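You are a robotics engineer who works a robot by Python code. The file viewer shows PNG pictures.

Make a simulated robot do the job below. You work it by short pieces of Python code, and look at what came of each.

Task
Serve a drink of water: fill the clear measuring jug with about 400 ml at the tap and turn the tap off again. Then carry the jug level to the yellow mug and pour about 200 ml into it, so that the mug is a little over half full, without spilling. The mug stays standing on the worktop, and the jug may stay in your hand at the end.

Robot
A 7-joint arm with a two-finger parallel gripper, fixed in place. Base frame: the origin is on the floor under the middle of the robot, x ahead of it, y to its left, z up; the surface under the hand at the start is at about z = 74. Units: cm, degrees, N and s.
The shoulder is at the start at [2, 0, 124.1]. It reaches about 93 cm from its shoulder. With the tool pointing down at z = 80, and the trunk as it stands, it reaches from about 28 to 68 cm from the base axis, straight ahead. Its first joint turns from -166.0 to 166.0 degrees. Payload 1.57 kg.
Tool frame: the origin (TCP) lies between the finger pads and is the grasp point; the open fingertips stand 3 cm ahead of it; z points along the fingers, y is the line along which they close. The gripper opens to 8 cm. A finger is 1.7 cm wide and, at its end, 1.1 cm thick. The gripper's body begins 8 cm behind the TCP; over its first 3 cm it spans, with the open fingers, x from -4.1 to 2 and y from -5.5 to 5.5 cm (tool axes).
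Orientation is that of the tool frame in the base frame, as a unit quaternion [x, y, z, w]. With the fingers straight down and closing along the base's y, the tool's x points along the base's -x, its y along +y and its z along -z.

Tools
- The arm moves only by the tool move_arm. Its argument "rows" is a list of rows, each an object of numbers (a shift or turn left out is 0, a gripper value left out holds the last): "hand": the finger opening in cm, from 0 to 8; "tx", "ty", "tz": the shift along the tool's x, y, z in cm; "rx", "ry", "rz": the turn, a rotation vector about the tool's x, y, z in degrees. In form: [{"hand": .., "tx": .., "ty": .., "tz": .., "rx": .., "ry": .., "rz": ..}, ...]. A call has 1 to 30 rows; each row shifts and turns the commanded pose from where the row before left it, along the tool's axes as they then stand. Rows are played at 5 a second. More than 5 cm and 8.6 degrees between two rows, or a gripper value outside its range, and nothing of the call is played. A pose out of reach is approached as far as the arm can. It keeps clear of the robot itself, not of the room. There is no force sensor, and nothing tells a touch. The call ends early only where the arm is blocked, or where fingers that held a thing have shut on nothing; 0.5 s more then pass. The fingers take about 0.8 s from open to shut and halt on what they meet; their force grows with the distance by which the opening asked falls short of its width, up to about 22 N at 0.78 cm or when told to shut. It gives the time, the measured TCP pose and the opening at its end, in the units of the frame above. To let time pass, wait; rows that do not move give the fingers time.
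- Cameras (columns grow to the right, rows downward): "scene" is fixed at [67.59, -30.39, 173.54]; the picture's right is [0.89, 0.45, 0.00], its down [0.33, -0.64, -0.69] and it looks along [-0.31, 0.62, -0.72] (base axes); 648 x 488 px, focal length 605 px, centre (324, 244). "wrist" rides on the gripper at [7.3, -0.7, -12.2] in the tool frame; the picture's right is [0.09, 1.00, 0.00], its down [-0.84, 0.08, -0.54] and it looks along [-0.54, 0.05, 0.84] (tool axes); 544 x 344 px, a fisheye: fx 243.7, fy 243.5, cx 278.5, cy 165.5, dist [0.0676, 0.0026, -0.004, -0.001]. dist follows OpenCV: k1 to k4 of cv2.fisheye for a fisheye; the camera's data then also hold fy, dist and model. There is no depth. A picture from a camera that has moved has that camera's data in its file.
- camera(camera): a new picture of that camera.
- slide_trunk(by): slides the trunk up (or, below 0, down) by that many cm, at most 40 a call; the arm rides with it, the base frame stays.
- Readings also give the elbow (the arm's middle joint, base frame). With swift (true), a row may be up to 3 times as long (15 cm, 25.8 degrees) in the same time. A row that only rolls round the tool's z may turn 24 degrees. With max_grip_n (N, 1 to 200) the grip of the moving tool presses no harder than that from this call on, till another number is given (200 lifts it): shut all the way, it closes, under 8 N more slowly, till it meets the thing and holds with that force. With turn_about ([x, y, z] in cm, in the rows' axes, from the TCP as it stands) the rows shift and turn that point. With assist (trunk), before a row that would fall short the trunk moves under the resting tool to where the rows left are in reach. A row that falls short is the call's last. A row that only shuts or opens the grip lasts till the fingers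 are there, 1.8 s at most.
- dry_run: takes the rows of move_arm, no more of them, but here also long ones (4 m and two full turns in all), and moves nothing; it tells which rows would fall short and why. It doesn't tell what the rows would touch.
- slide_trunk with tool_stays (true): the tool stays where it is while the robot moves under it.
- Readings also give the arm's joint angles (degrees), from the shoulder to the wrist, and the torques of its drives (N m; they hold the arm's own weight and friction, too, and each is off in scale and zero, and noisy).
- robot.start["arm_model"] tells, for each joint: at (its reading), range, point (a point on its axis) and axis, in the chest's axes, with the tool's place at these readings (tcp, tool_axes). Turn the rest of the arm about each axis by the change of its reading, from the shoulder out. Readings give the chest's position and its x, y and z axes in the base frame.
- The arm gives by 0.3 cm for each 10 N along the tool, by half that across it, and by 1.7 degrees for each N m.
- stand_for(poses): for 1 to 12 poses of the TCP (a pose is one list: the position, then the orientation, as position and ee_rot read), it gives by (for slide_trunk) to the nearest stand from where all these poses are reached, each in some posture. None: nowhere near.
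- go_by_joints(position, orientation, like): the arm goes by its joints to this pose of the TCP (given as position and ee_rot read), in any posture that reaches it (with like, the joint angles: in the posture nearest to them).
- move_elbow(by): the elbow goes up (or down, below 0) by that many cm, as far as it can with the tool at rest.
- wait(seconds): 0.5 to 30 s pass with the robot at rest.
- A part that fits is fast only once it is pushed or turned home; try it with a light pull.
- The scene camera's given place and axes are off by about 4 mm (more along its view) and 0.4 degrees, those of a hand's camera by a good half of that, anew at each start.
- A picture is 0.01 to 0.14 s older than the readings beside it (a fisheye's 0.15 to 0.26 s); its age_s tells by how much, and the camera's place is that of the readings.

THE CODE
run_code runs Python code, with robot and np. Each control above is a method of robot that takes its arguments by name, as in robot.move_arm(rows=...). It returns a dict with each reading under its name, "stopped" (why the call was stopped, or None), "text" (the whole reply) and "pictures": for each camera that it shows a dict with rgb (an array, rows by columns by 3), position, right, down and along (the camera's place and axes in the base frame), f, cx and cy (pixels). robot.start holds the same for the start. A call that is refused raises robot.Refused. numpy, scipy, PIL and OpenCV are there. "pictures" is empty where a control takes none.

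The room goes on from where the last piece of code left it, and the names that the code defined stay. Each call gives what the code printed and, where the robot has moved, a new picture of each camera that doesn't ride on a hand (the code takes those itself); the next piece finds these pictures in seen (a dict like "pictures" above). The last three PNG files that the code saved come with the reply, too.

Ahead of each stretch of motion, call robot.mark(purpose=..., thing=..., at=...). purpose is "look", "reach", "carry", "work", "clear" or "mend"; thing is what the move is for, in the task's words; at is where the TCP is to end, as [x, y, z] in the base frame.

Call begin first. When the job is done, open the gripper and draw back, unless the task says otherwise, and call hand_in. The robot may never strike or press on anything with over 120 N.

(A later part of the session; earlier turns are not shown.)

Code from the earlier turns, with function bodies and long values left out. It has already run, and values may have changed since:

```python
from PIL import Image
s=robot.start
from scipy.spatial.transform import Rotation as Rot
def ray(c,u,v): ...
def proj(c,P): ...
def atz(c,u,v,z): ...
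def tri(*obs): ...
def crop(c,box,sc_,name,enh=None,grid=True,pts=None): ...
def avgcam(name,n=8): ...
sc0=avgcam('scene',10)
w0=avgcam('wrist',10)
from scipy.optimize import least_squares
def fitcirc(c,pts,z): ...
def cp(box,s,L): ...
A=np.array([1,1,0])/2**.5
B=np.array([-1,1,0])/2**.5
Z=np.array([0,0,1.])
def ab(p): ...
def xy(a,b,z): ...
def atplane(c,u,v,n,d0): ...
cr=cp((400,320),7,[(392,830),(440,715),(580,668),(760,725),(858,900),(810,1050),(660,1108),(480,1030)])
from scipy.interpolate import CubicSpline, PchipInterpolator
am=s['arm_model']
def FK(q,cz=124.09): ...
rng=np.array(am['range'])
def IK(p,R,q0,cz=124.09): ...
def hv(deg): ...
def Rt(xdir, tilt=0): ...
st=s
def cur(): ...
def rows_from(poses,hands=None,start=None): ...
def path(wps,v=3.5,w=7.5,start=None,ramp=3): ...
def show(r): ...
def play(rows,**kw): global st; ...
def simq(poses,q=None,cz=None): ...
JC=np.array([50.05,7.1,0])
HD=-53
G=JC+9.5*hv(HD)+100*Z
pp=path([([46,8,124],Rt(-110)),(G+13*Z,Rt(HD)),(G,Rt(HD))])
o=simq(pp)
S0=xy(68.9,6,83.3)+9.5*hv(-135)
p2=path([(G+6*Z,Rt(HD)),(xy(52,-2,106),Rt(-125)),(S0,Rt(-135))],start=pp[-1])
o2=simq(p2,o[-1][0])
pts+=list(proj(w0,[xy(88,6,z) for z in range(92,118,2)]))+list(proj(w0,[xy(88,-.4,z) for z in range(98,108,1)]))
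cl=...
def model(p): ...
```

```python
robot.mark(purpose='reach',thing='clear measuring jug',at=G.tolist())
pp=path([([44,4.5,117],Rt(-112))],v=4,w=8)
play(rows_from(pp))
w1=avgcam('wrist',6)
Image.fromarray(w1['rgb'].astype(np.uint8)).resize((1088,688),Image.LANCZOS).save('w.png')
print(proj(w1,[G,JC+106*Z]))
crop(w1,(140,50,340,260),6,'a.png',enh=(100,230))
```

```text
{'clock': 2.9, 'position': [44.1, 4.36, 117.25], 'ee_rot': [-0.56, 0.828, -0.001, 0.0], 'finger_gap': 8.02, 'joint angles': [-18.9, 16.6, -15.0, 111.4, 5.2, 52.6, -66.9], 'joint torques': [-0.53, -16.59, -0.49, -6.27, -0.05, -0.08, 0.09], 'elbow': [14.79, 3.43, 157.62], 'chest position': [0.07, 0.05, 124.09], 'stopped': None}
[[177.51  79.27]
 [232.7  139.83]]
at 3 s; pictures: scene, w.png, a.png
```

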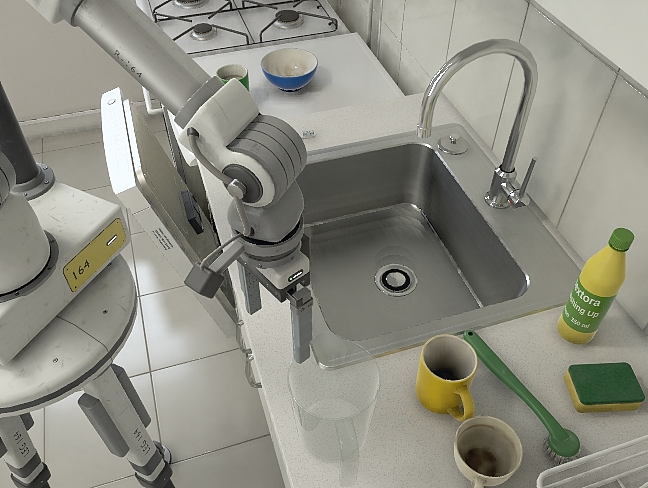

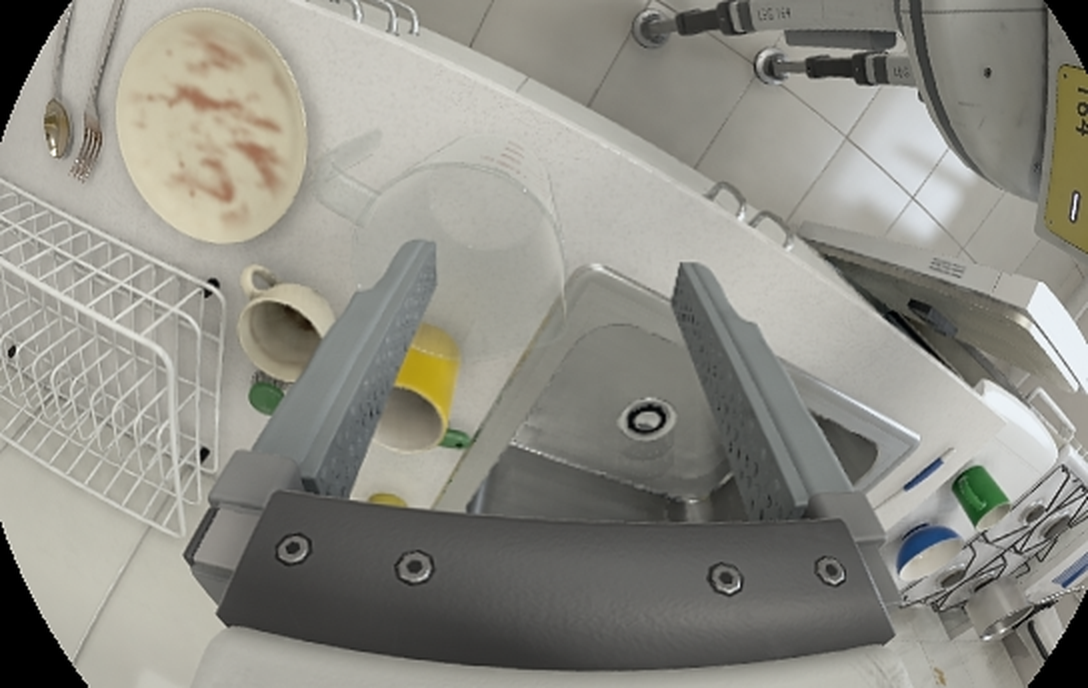

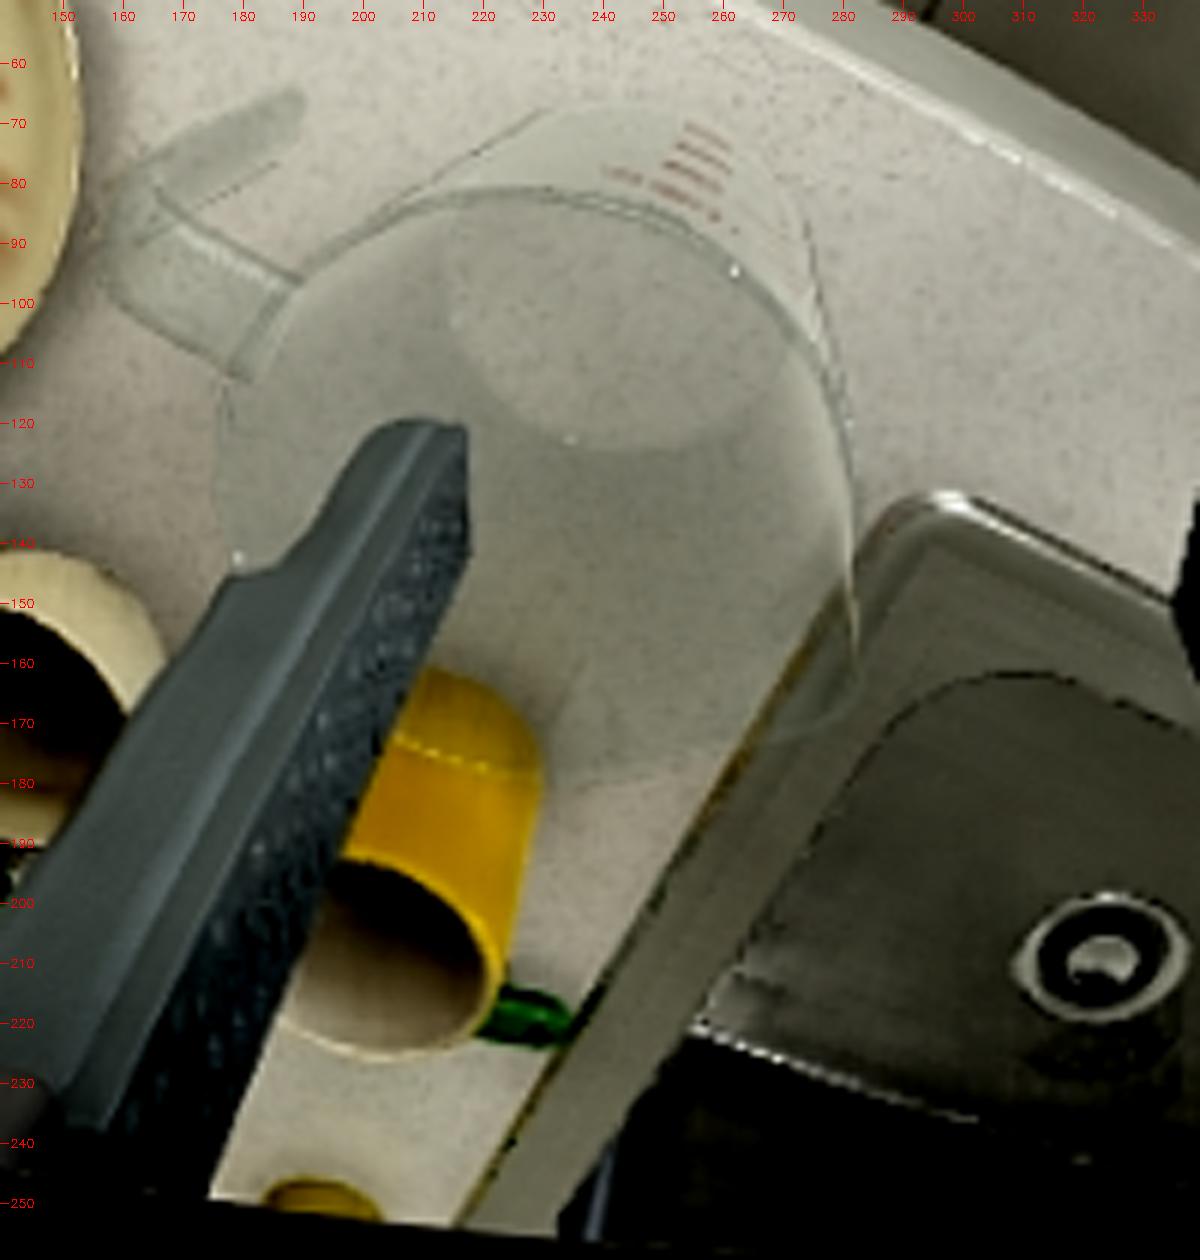

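```python
jr1=cp((140,50),6,[(213,460),(225,390),(305,272),(400,207),(520,185),(660,210),(780,295),(835,390),(855,490),(480,770),(400,740),(235,555)])
for z in (105,105.5,106,106.5): print(z,fitcirc(w1,jr1,z))
jb1=cp((140,50),6,[(450,310),(490,395),(570,440),(640,452),(740,425)])
print('inner base',fitcirc(w1,jb1,91.6))
print('drain',tri((sc0,395.5,279.5),(w0,325,96),(w1,323.2,209)),tri((w0,325,96),(w1,323.2,209)))
print('brush hole',tri((sc0,469.5,333),(w0,247.5,182),(w1,230,219.5)))
print('corner',tri((sc0,321,368),(w0,183.5,108),(w1,296,131)))
n=hv(-143)
print('handle end',tri((sc0,339,485),(w1,188,64.5)))
for nm,uv in dict(endout=(187,64),outcorner=(161,78.5),top1=(165,81),top2=(190,96),mid=(174,70.5)).items():
    p=atplane(w1,*uv,n,JC@n+1.1);print(nm,(p-JC)@hv(-53),p[2])
for nm,uv in dict(endout=(187,75.5),top1=(157,97),top2=(181,113),mid=(170,85)).items():
    p=atplane(w1,*uv,n,JC@n-1.1);print(nm,(p-JC)@hv(-53),p[2])
crop(w1,(145,50,215,125),14,'a.png',enh=(140,210))
crop(w1,(225,55,290,115),16,'b.png',enh=(150,215))
```

```text
105 (array([50.67,  6.78,  6.13]), np.float64(0.13337695790496706))
105.5 (array([50.49,  6.58,  6.01]), np.float64(0.13063483243818386))
106 (array([50.31,  6.39,  5.88]), np.float64(0.12789270768685856))
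106.5 (array([50.13,  6.19,  5.76]), np.float64(0.12515058224385456))
inner base (array([50.39,  6.41,  5.05]), np.float64(0.13428721998029403))
drain (array([43.4 , 51.32, 74.28]), [0.59, 0.05, 0.56]) (array([43.56, 51.43, 73.43]), [0.09, 0.09])
brush hole (array([62.92, 31.08, 92.54]), [0.53, 0.17, 0.62])
corner (array([44.03, 15.24, 91.42]), [0.34, 0.11, 0.4])
handle end (array([55.18, -1.54, 96.28]), [0.01, 0.01])
endout 10.151146730906307 96.28961650403092
outcorner 10.08774497992038 104.79377452485532
top1 9.56577875577257 104.79818947842571
top2 6.40667545579672 104.67701399327812
mid 10.192348031828006 100.88050532726282
endout 9.764553867773433 94.2730433042444
top1 9.64118225951307 104.69994112279142
top2 6.355258109003841 104.93264551559346
mid 9.974900358360136 100.24164854003583
at 3 s; pictures: a.png, b.png
```

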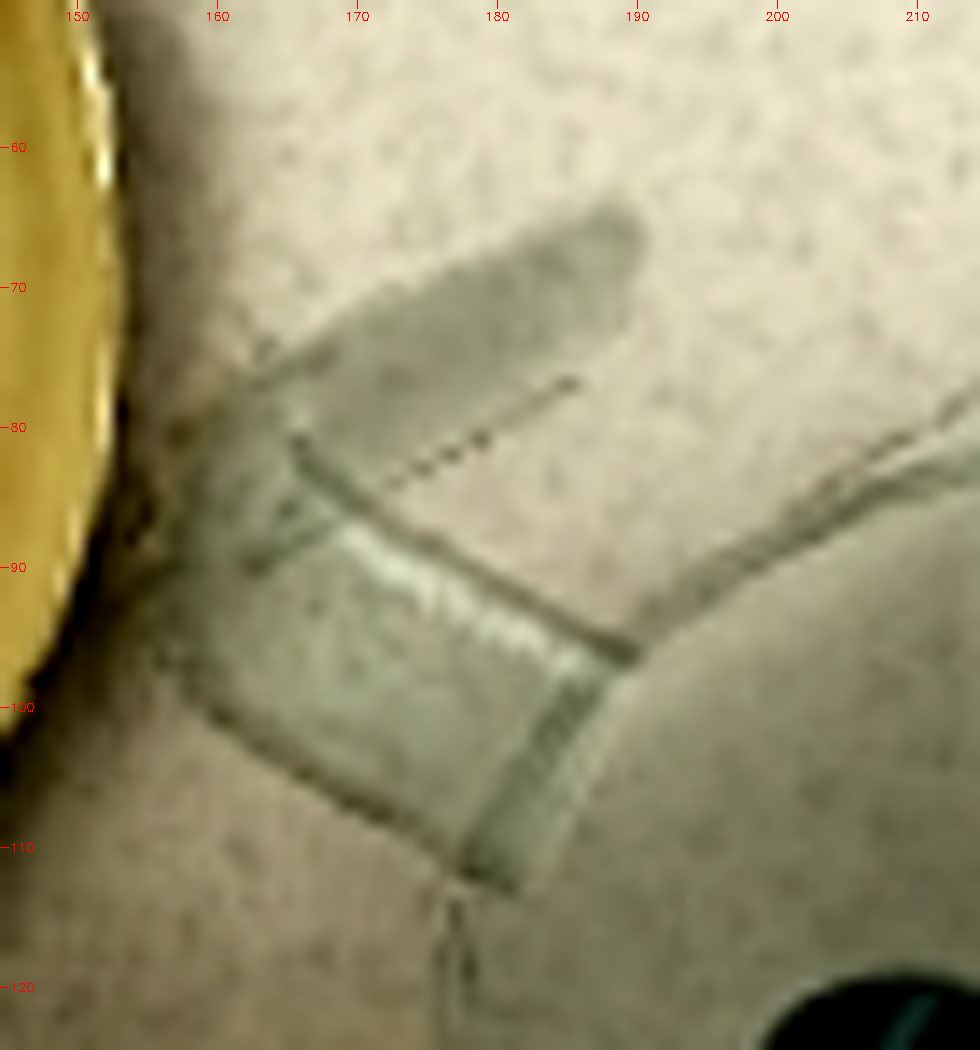

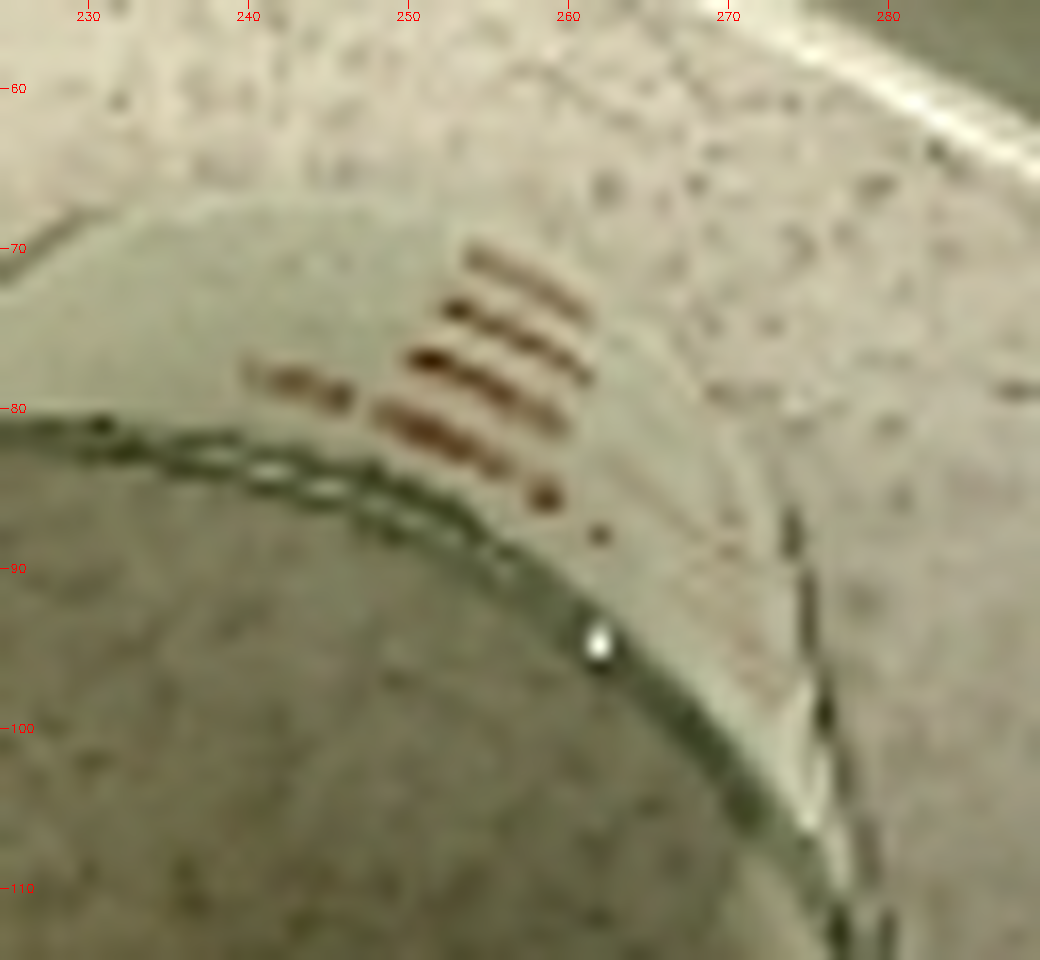

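```python
G=np.array([55.9,-0.8,100.])
pp=path([(G+10.5*Z,Rt(HD))],v=3,w=8)
play(rows_from(pp,hands=[5.5]*len(pp)))
w2=avgcam('wrist',6)
Image.fromarray(w2['rgb'].astype(np.uint8)).resize((1088,688),Image.LANCZOS).save('w.png')
print(proj(w2,[G,JC+106*Z]))
crop(w2,(190,60,370,265),6,'a.png',enh=(100,230))
```

```text
{'clock': 5.2, 'position': [55.94, -0.8, 110.25], 'ee_rot': [0.894, -0.447, -0.003, 0.001], 'finger_gap': 5.49, 'joint angles': [-1.0, 38.0, -2.9, 88.6, 2.3, 53.7, -129.4], 'joint torques': [-0.29, -23.59, -0.19, -6.97, -0.08, 0.04, 0.09], 'elbow': [27.0, 0.27, 150.1], 'chest position': [0.08, 0.05, 124.08], 'stopped': None}
[[277.93 102.43]
 [268.12 222.39]]
at 5 s; pictures: scene, w.png, a.png
```

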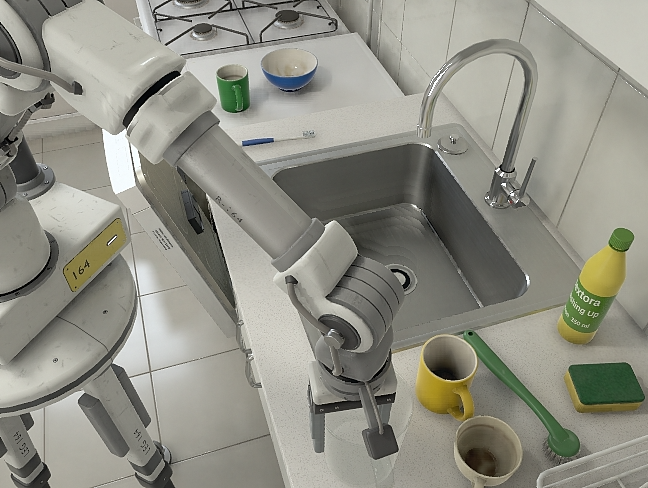

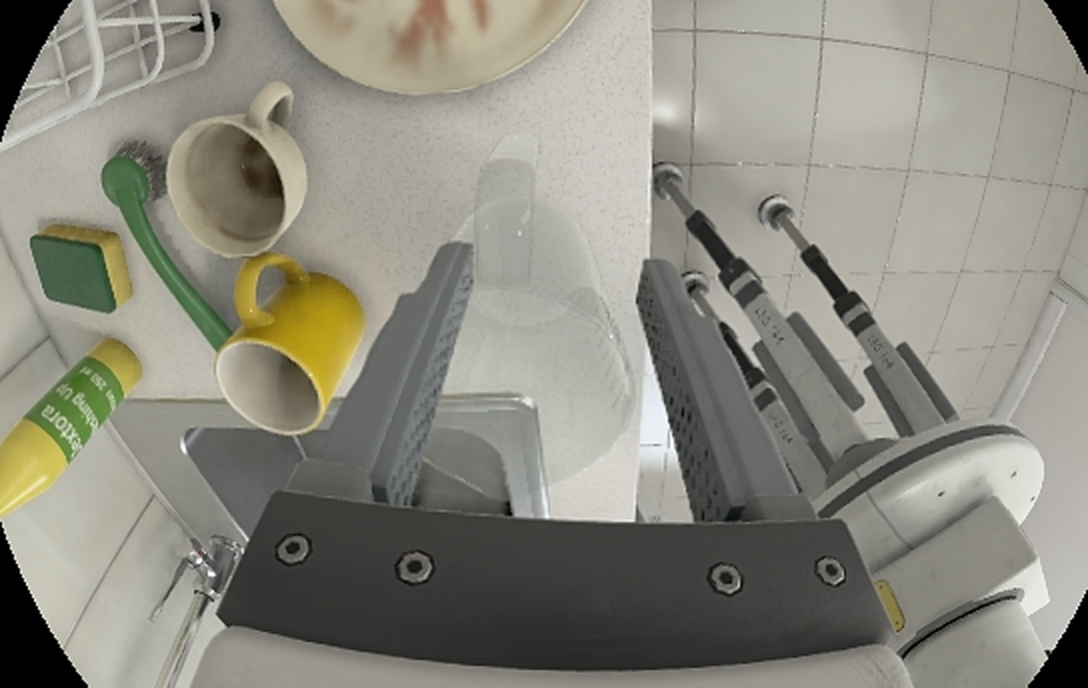

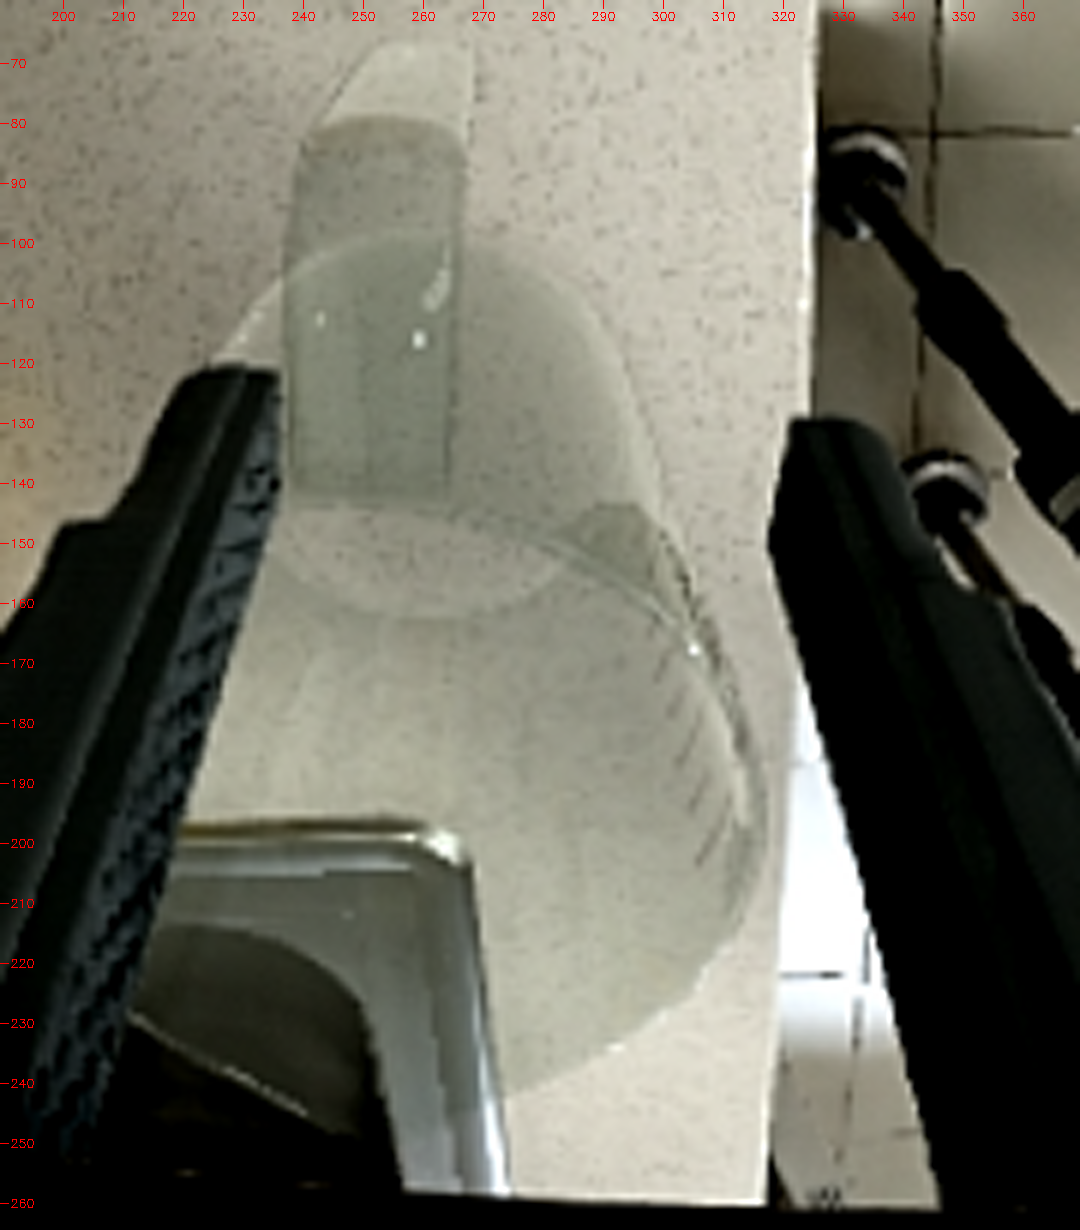

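```python
sc2=avgcam('scene',4)
print({k:v for k,v in w2.items() if k!='rgb'})
p,R=cur()
print(R.inv().apply(w2['position']-p),R.inv().apply([w2['right'],w2['down'],w2['along']]))
tips=[p+R.apply([x,y,3]) for x in (-.6,.6) for y in (-2.75,2.75)]
print(proj(w2,tips))
def circ(c,r,z,n=60): return np.array([[c[0]+r*np.cos(t),c[1]+r*np.sin(t),z] for t in np.linspace(0,2*np.pi,n)])
P=np.vstack([tips,circ(JC,5.95,106),circ(JC,4.86,91.2),circ([61.95,19.9],4,101),[[44,15.4,91.5],[79.9,18.35,94.4]],[xy(88,6,z) for z in range(92,118,2)],[xy(88,-.4,z) for z in range(98,108,1)]])
crop(w2,(0,0,400,344),3,'a.png',pts=proj(w2,P))
crop(sc2,(280,340,420,488),7,'b.png',pts=proj(sc2,np.vstack([tips,[w2['position']]])))
crop(w2,(60,255,140,344),12,'c.png')
```

```text
{'position': array([ 60.87,  -6.29, 122.34]), 'right': array([-0.74, -0.67,  0.  ]), 'down': array([-0.56,  0.62,  0.55]), 'along': array([-0.37,  0.4 , -0.84]), 'f': 243.7, 'cx': 278.5, 'cy': 165.5, 'fy': 243.5, 'dist': array([ 0.07,  0.  , -0.  , -0.  ]), 'model': 'fisheye', 'age_s': 0.194}
[  7.3   -0.6  -12.13] [[ 0.09  1.    0.  ]
 [-0.84  0.08 -0.54]
 [-0.54  0.05  0.84]]
[[237.81 140.32]
 [315.63 146.67]
 [238.   124.59]
 [318.51 131.38]]
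at 5 s; pictures: a.png, b.png, c.png
```

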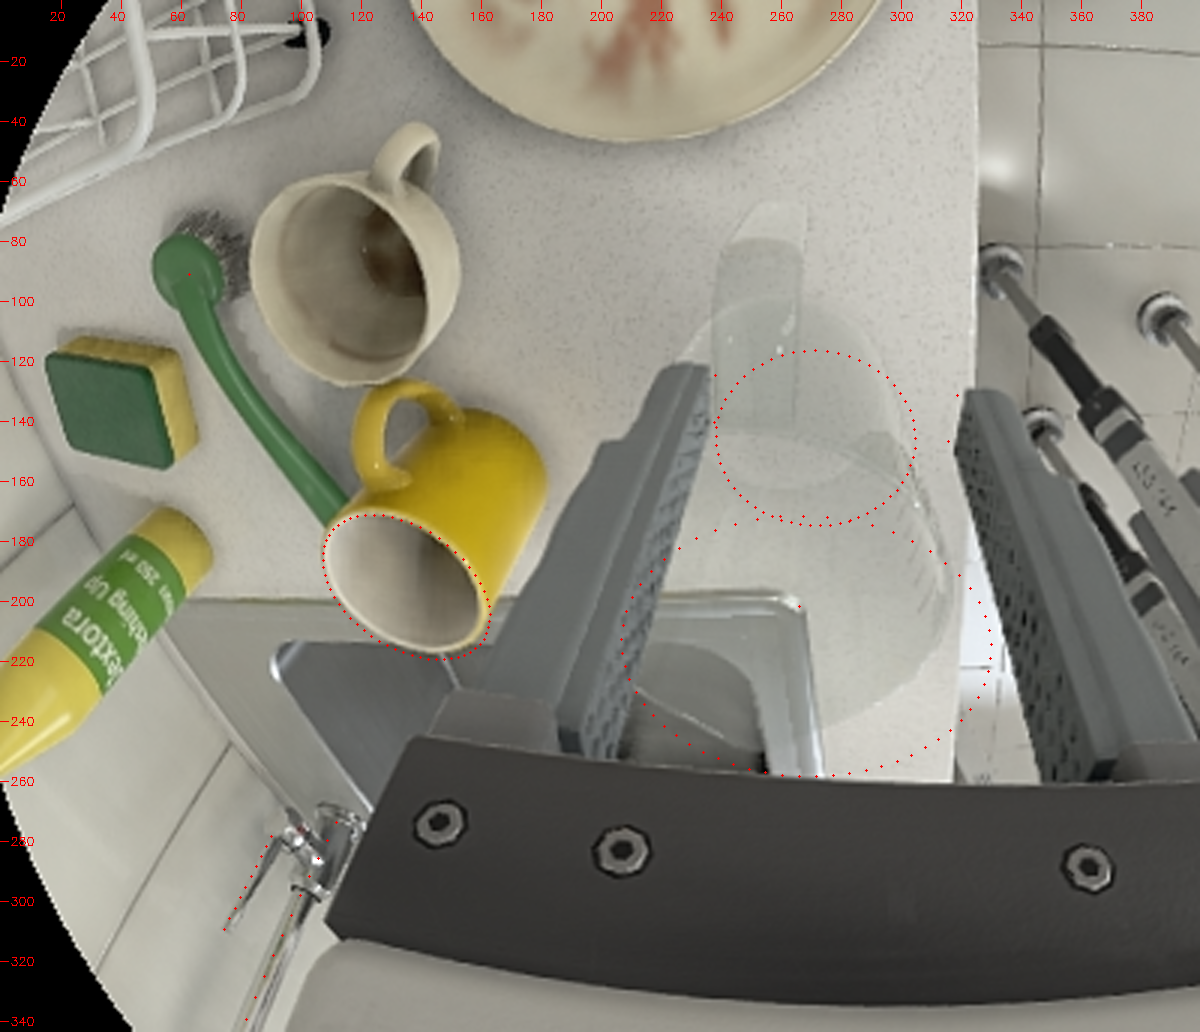

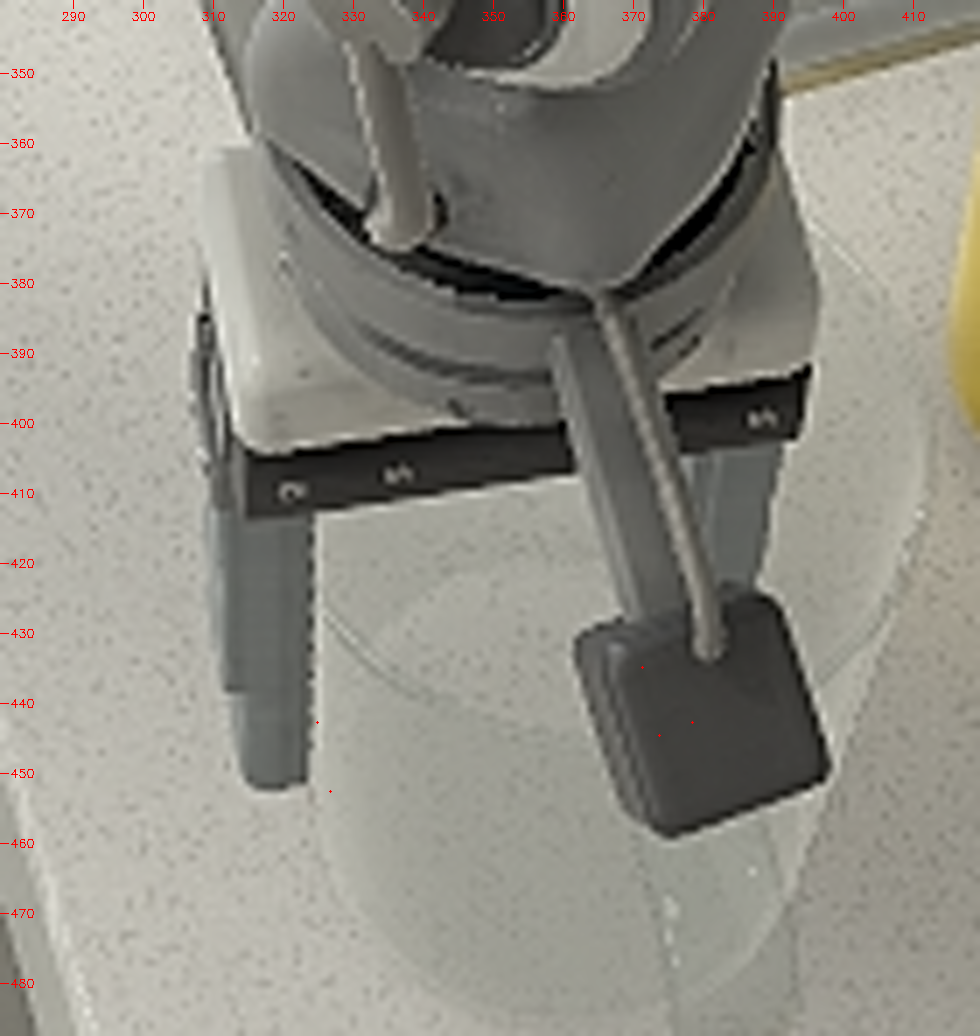

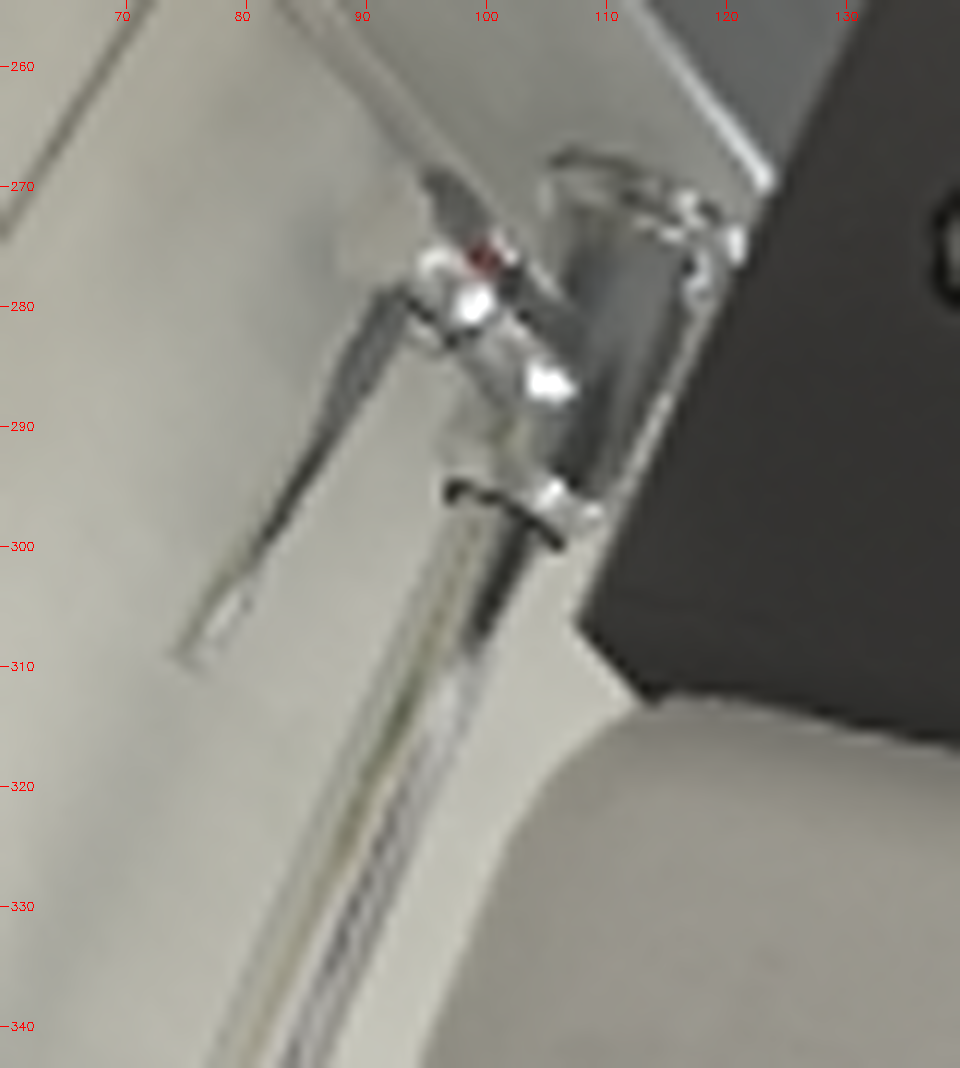

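```python
r=robot.camera(camera='wrist');print(r['text'])
w3=avgcam('wrist',6);sc3=avgcam('scene',4)
print(np.abs(w3['rgb']-w2['rgb']).mean(),np.abs(sc3['rgb']-sc2['rgb']).mean())
crop(w3,(120,10,340,265),5,'a.png',enh=(100,230))
crop(sc3,(280,340,440,488),7,'b.png',enh=(120,210))
```

```text
taken
0.5024492 0.42265347
at 5 s; pictures: a.png, b.png
```

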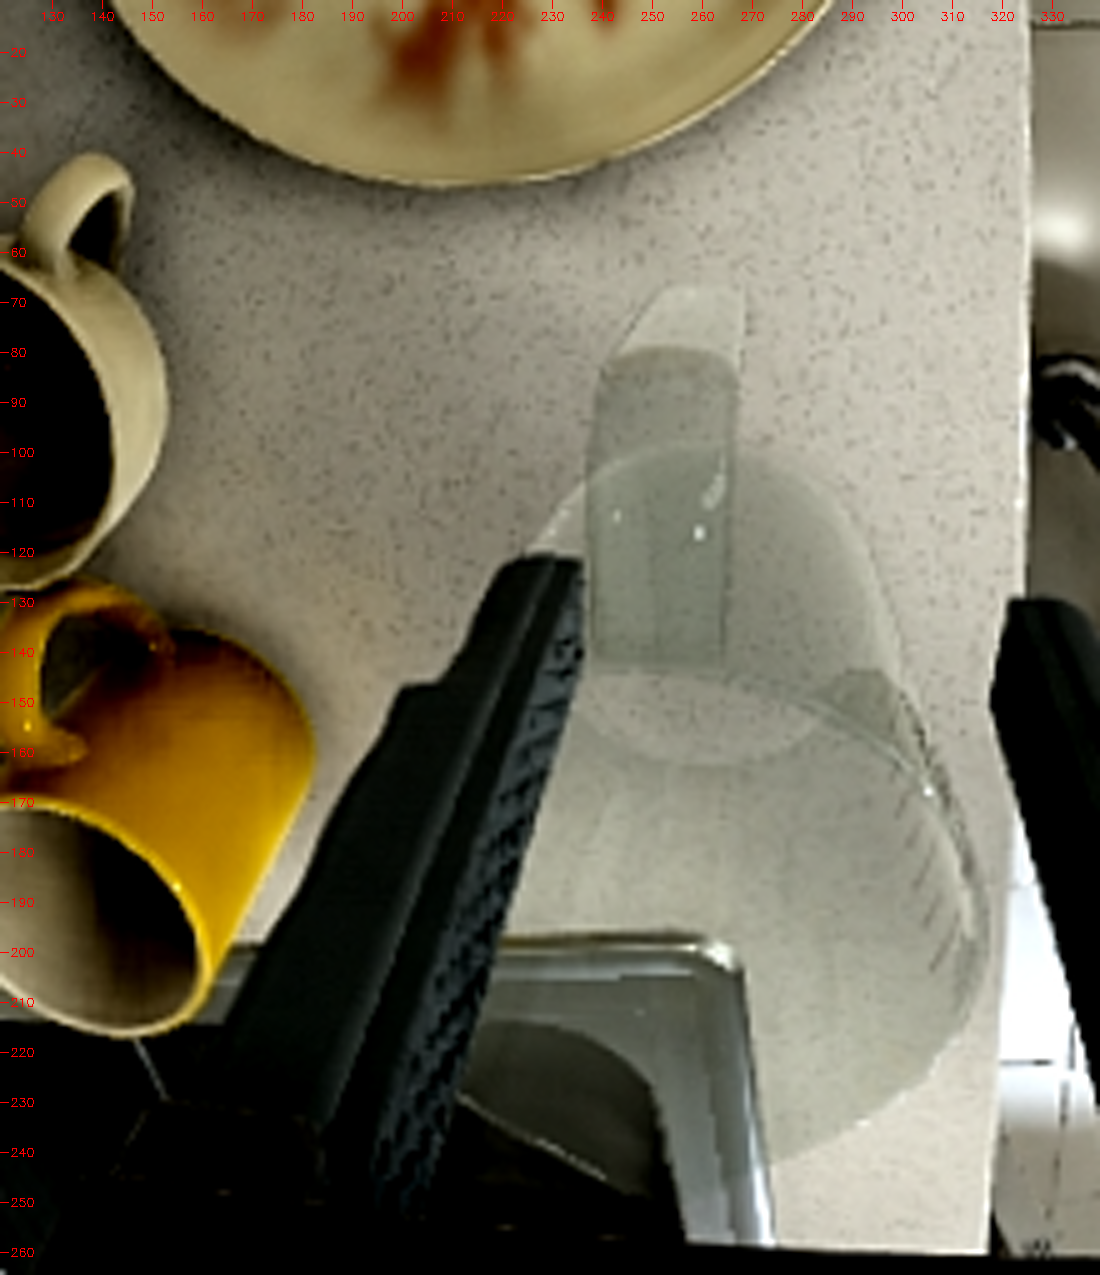

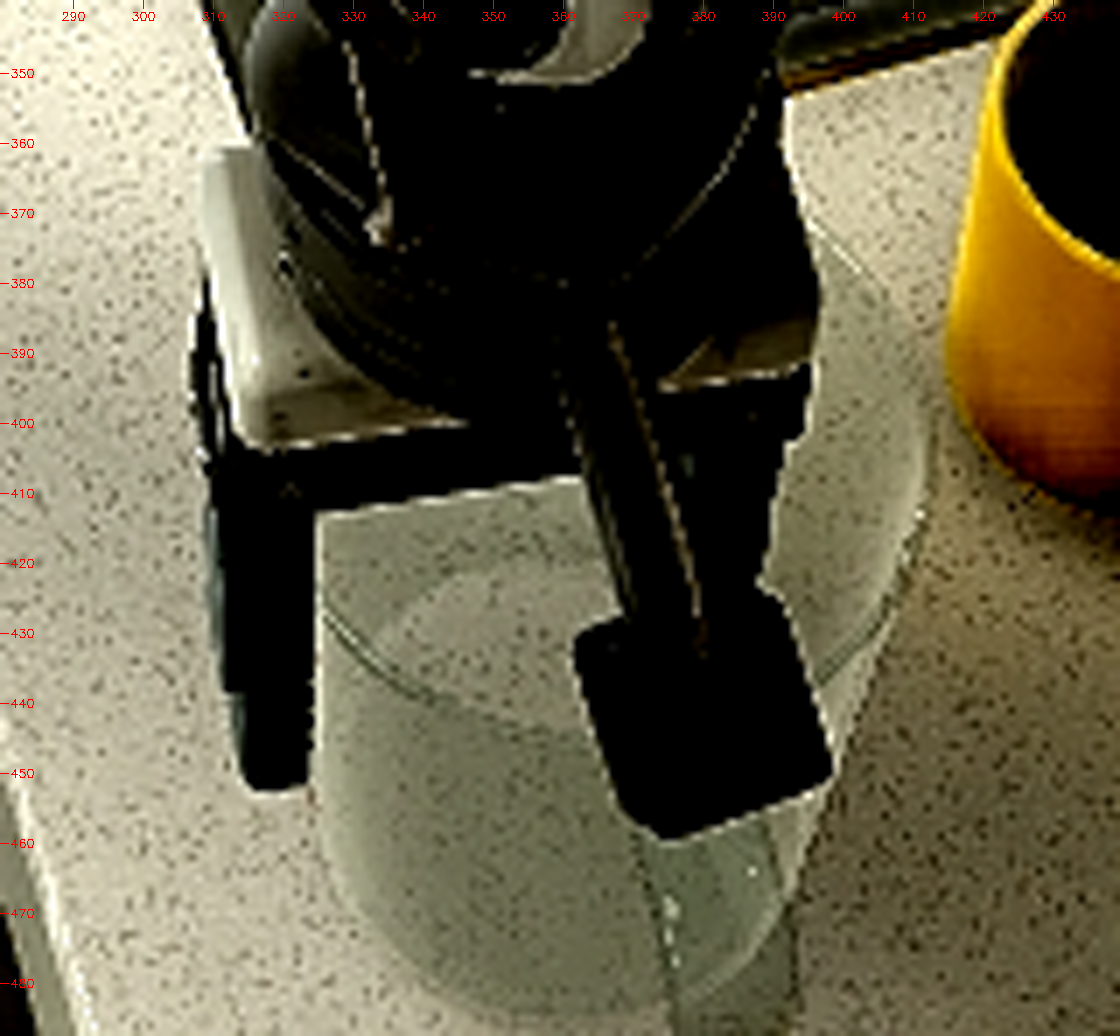

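```python
st=robot.wait(seconds=1.0);show(st)
w3=avgcam('wrist',6);sc3=avgcam('scene',4)
print(np.abs(w3['rgb']-w2['rgb']).mean(),np.abs(sc3['rgb']-sc2['rgb']).mean())
crop(w3,(120,10,340,265),5,'a.png',enh=(100,230))
crop(sc3,(280,340,440,488),7,'b.png',enh=(120,210))
```

```text
{'clock': 6.2, 'position': [56.0, -0.86, 110.24], 'ee_rot': [0.893, -0.449, -0.004, 0.0], 'finger_gap': 5.49, 'joint angles': [-1.1, 38.0, -2.9, 88.7, 2.4, 53.7, -129.3], 'joint torques': [-0.22, -23.61, -0.01, -6.74, 0.01, 0.0, 0.05], 'elbow': [26.95, 0.19, 150.48], 'chest position': [0.07, 0.05, 124.08], 'stopped': None}
4.653001 1.7329516
at 6 s; pictures: scene, a.png, b.png
```

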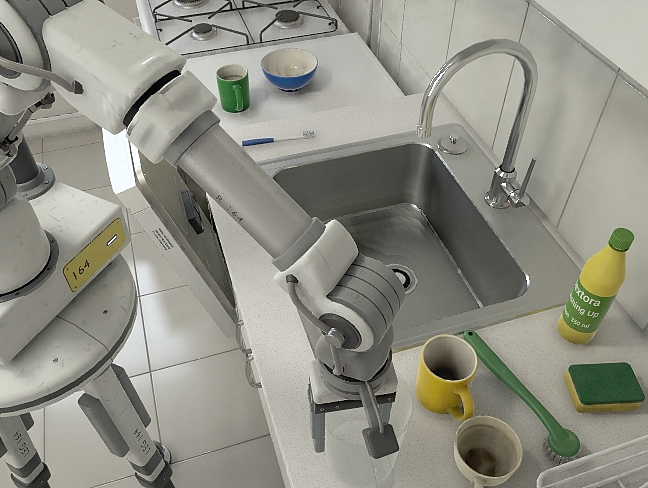

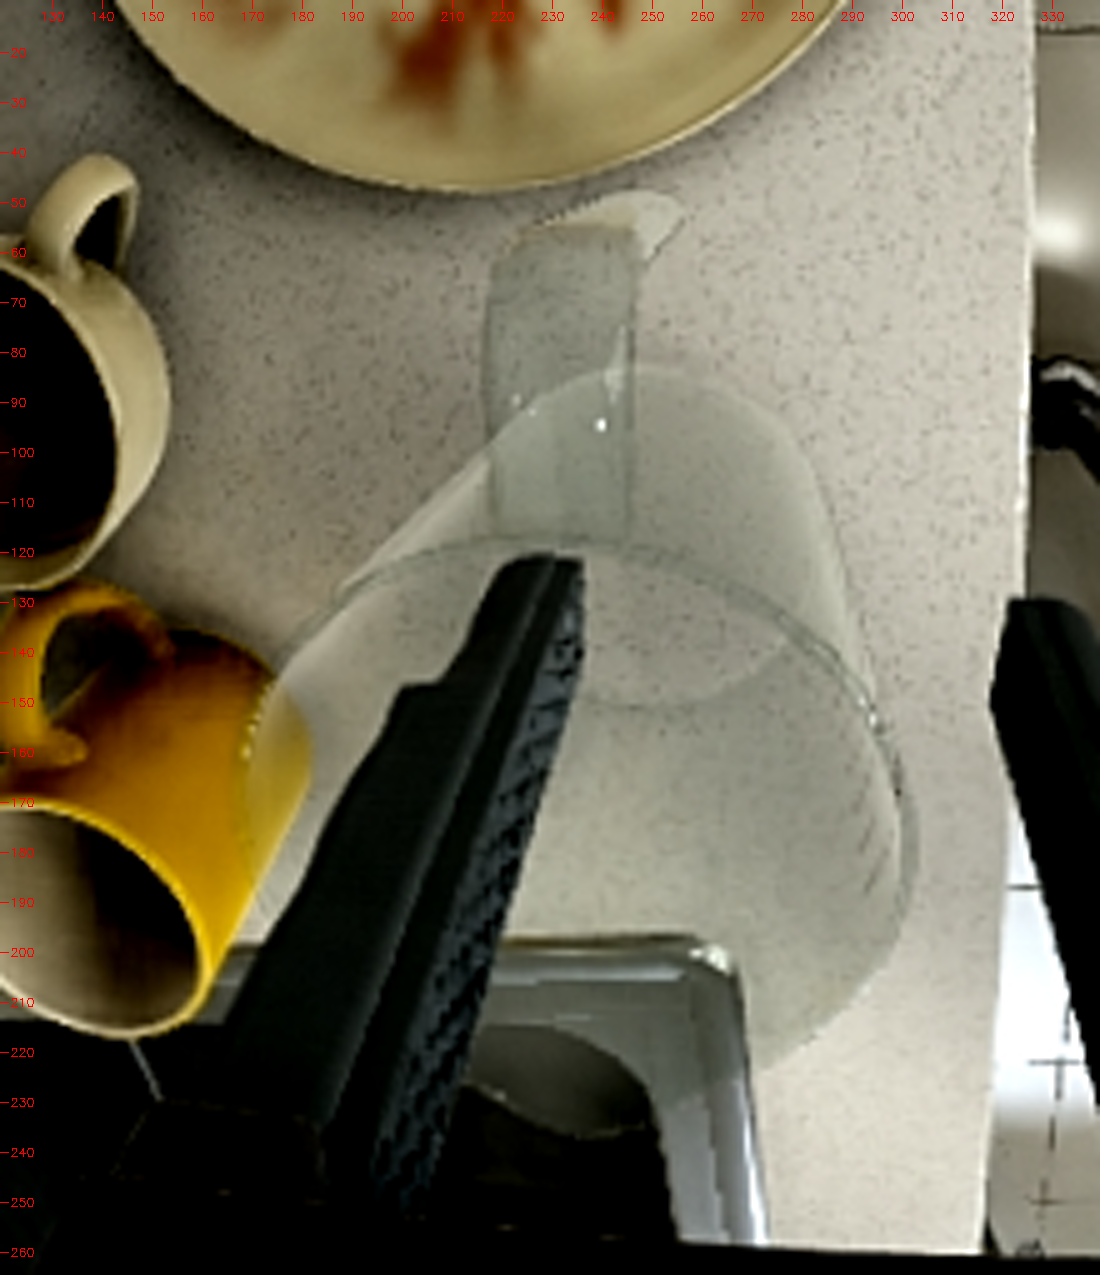

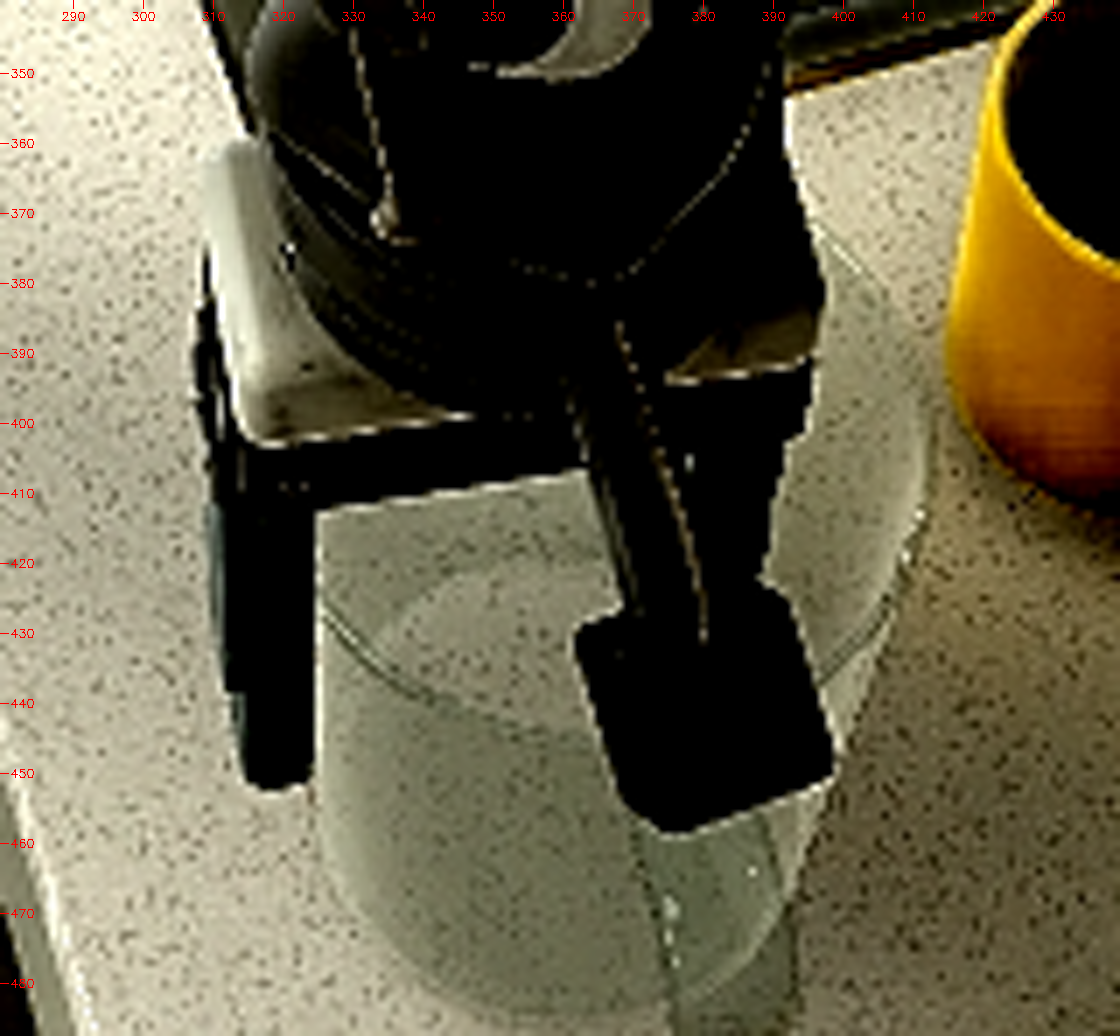

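```python
jr3=cp((120,10),5,[(237,780),(262,690),(345,590),(440,547),(540,535),(680,553),(790,612),(870,700),(912,800),(918,870),(895,950),(835,1030),(780,1063),(255,900)])
jrs=cp((280,340),7,[(325,620),(410,695),(520,735),(830,680),(890,605),(925,510),(932,420),(895,310),(830,235)])
for z in (105,105.5,106,106.5): print(z,fitcirc(w3,jr3,z),fitcirc(sc3,jrs,z))
jb3=cp((120,10),5,[(540,395),(640,365),(720,380),(790,440),(815,500)])
jbs=cp((280,340),7,[(325,840),(370,940),(460,1005),(570,1023),(680,1000),(770,925)])
for z in (91,91.5,92): print('base',z,fitcirc(w3,jb3,z),fitcirc(sc3,jbs,z))
hl=[atz(w3,*uv,105) for uv in cp((120,10),5,[(484,340),(490,450),(497,530)])]
hr=[atz(w3,*uv,105) for uv in cp((120,10),5,[(636,340),(634,450),(631,530)])]
print(np.array(hl),np.array(hr))
print('spout',atz(w3,*cp((120,10),5,[(595,1137)])[0],105.8))
print('attach',atz(w3,*cp((120,10),5,[(564,535)])[0],105.8))
for z in (94.5,95.5,96.5): print('end',atz(w3,*cp((120,10),5,[(638,191)])[0],z))
print('mug',[fitcirc(w3,cp((0,0),3,[(322,555),(340,518),(380,513),(440,540),(485,595),(483,635),(440,651),(380,633),(338,595)]),z) for z in (100.5,101,101.5)])
```

```text
105 (array([55.  ,  6.09,  6.32]), np.float64(0.09400700502144144)) (array([54.79,  6.23,  6.09]), np.float64(0.08251964616962759))
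105.5 (array([55.17,  5.73,  6.14]), np.float64(0.09130254575201224)) (array([54.88,  5.97,  6.04]), np.float64(0.08191766421280189))
106 (array([55.34,  5.37,  5.96]), np.float64(0.08859808657948509)) (array([54.98,  5.7 ,  6.  ]), np.float64(0.08131568259227073))
106.5 (array([55.5 ,  5.01,  5.78]), np.float64(0.08589362700718528)) (array([55.07,  5.43,  5.95]), np.float64(0.08071370099465813))
base 91 (array([55.54,  5.43,  4.73]), np.float64(0.040238685110970174)) (array([54.84,  6.08,  4.98]), np.float64(0.0844261674409017))
base 91.5 (array([55.63,  5.24,  4.66]), np.float64(0.039597533279804864)) (array([54.92,  5.86,  4.95]), np.float64(0.0839147414876793))
base 92 (array([55.71,  5.06,  4.58]), np.float64(0.038956381117250416)) (array([54.99,  5.64,  4.92]), np.float64(0.08340331564691361))
[[ 61.58  -0.63 105.  ]
 [ 60.52   0.67 105.  ]
 [ 59.68   1.65 105.  ]] [[ 59.88  -2.05 105.  ]
 [ 58.86  -0.74 105.  ]
 [ 58.1    0.29 105.  ]]
spout [ 50.7   11.02 105.8 ]
attach [ 58.92   0.69 105.8 ]
end [61.43 -2.08 94.5 ]
end [61.41 -2.24 95.5 ]
end [61.39 -2.39 96.5 ]
mug [(array([62.17, 20.13,  3.94]), np.float64(0.17800014748459425)), (array([62.14, 19.52,  3.85]), np.float64(0.17393250261704152)), (array([62.11, 18.92,  3.76]), np.float64(0.16986485780007188))]
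at 6 s; pictures: none, as the robot has not moved
```

```python
JC=np.array([55.33,5.38,0]);HD=-51.5;RH=9.3
G=JC+RH*hv(HD)+100.3*Z
def jugvox(r0=4.62,r1=5.75,H=14.4,sp=1.35,d=0.1):
    x,y,z=np.meshgrid(np.arange(-6,7.5,d)+d/2,np.arange(-6,6,d)+d/2,np.arange(0,H,d)+d/2,indexing='ij')
    th=np.arctan2(y,x);r=r0+(r1-r0)*z/H+sp*np.exp(-(th/0.33)**2)*np.clip((z-(H-4))/4,0,1)**1.5
    m=np.hypot(x,y)<r;return np.c_[x[m],y[m],z[m]],d**3,np.array([r1+sp,0,H])
V,dv,lip=jugvox()
print(len(V)*dv)
for t in range(50,86,2):
    up=np.array([-np.sin(np.radians(t)),0,np.cos(np.radians(t))]);print(t,round(((V-lip)@up<0).sum()*dv),end='; ')
print();print([(h,round((V[:,2]<h).sum()*dv)) for h in (1,2,3,4,5,5.5,6,7)])
MC=np.array([62.05,19.8,0])
LIP=np.array([-(RH+7.2),0,-5.6])
for sd in (-50,-60,-70,-80,-90):
    q=np.array([-62.93,75.07,-18.39,70.08,28.81,39.25,-10.03]);
    ps=[(xy(55,3,112),Rt(-150))]
    for t in (0,20,40,55,65,75,80):
        R=Rt(sd+180,-t);ps.append((MC-1.8*hv(sd)+Z*(103.5+max(0,55-t)*.12)-R.apply(LIP),R))
    o=simq(ps,q);print(sd,[round(e,2) for _,e in o],o[1][0],o[-2][0],o[-1][0],proj(sc0,FK(o[-2][0])[2][5]))
```

```text
1228.4620000000002
50 465; 52 418; 54 370; 56 323; 58 278; 60 236; 62 196; 64 160; 66 126; 68 96; 70 69; 72 46; 74 27; 76 12; 78 3; 80 0; 82 0; 84 0; 
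[(1, 68), (2, 139), (3, 212), (4, 287), (5, 365), (5.5, 404), (6, 445), (7, 527)]
-50 [np.float64(0.0), np.float64(0.0), np.float64(0.0), np.float64(0.0), np.float64(0.0), np.float64(0.0), np.float64(0.0), np.float64(0.0)] [-58.86  57.25 -41.74  77.11  40.    60.59  60.7 ] [-14.43  69.96 -12.14  42.63  73.26 114.27  57.26] [ -9.23  73.32  -1.04  36.75  69.08 115.    62.18] [[520.12 317.24]]
-60 [np.float64(0.0), np.float64(0.0), np.float64(0.0), np.float64(0.0), np.float64(0.0), np.float64(0.0), np.float64(0.0), np.float64(0.0)] [-55.87  61.74 -41.6   66.84  40.11  65.21  73.62] [-14.42  65.83 -11.73  51.22  76.32 105.24  56.97] [-11.91  68.16  -9.59  48.06  78.69 108.3   58.62] [[503.3  319.26]]
-70 [np.float64(0.0), np.float64(0.0), np.float64(0.0), np.float64(0.0), np.float64(0.0), np.float64(0.0), np.float64(0.0), np.float64(0.0)] [-51.48  66.63 -40.76  54.61  39.55  70.28  87.04] [-13.99  62.13 -10.31  58.74  79.39  95.93  56.68] [-11.5   63.72  -8.41  57.25  81.49  98.98  56.73] [[485.64 318.83]]
-80 [np.float64(0.0), np.float64(0.01), np.float64(0.0), np.float64(0.0), np.float64(0.0), np.float64(0.0), np.float64(0.0), np.float64(0.0)] [-45.14  72.7  -38.53  38.45  37.69  76.6  101.67] [-12.54  58.68  -6.89  65.48  81.86  85.76  56.13] [-10.02  59.75  -5.1   65.23  83.97  88.86  54.86] [[467.86 315.95]]
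-90 [np.float64(0.0), np.float64(0.68), np.float64(0.0), np.float64(0.0), np.float64(0.0), np.float64(0.0), np.float64(0.0), np.float64(0.0)] [-35.37  82.82 -31.73  11.65  31.53  86.47 119.26] [-7.02 55.63  3.54 71.54 80.73 72.17 55.29] [-4.36 56.41  5.34 72.29 83.1  75.32 52.66] [[450.68 310.77]]
at 6 s; pictures: none, as the robot has not moved
```

```python
robot.mark(purpose='reach',thing='clear measuring jug',at=G.tolist())
pp=path([(G+9.3*Z+np.array([-.3,.05,0]),Rt(HD)),(G,Rt(HD))],v=2.2,w=8,ramp=2)
play(rows_from(pp))
w4=avgcam('wrist',4);sc4=avgcam('scene',3)
crop(w4,(130,50,430,270),4,'a.png',enh=(60,230))
crop(sc4,(280,340,440,488),7,'b.png',enh=(60,210))
```

```text
{'clock': 8.2, 'position': [61.19, -2.07, 100.46], 'ee_rot': [0.901, -0.434, 0.002, 0.002], 'finger_gap': 5.49, 'joint angles': [0.2, 53.9, -2.7, 76.9, 2.6, 49.1, -132.0], 'joint torques': [-0.33, -28.3, 0.15, -6.3, -0.02, -0.04, 0.08], 'elbow': [33.26, -0.52, 142.54], 'chest position': [0.08, 0.05, 124.13], 'stopped': None}
at 8 s; pictures: scene, a.png, b.png
```

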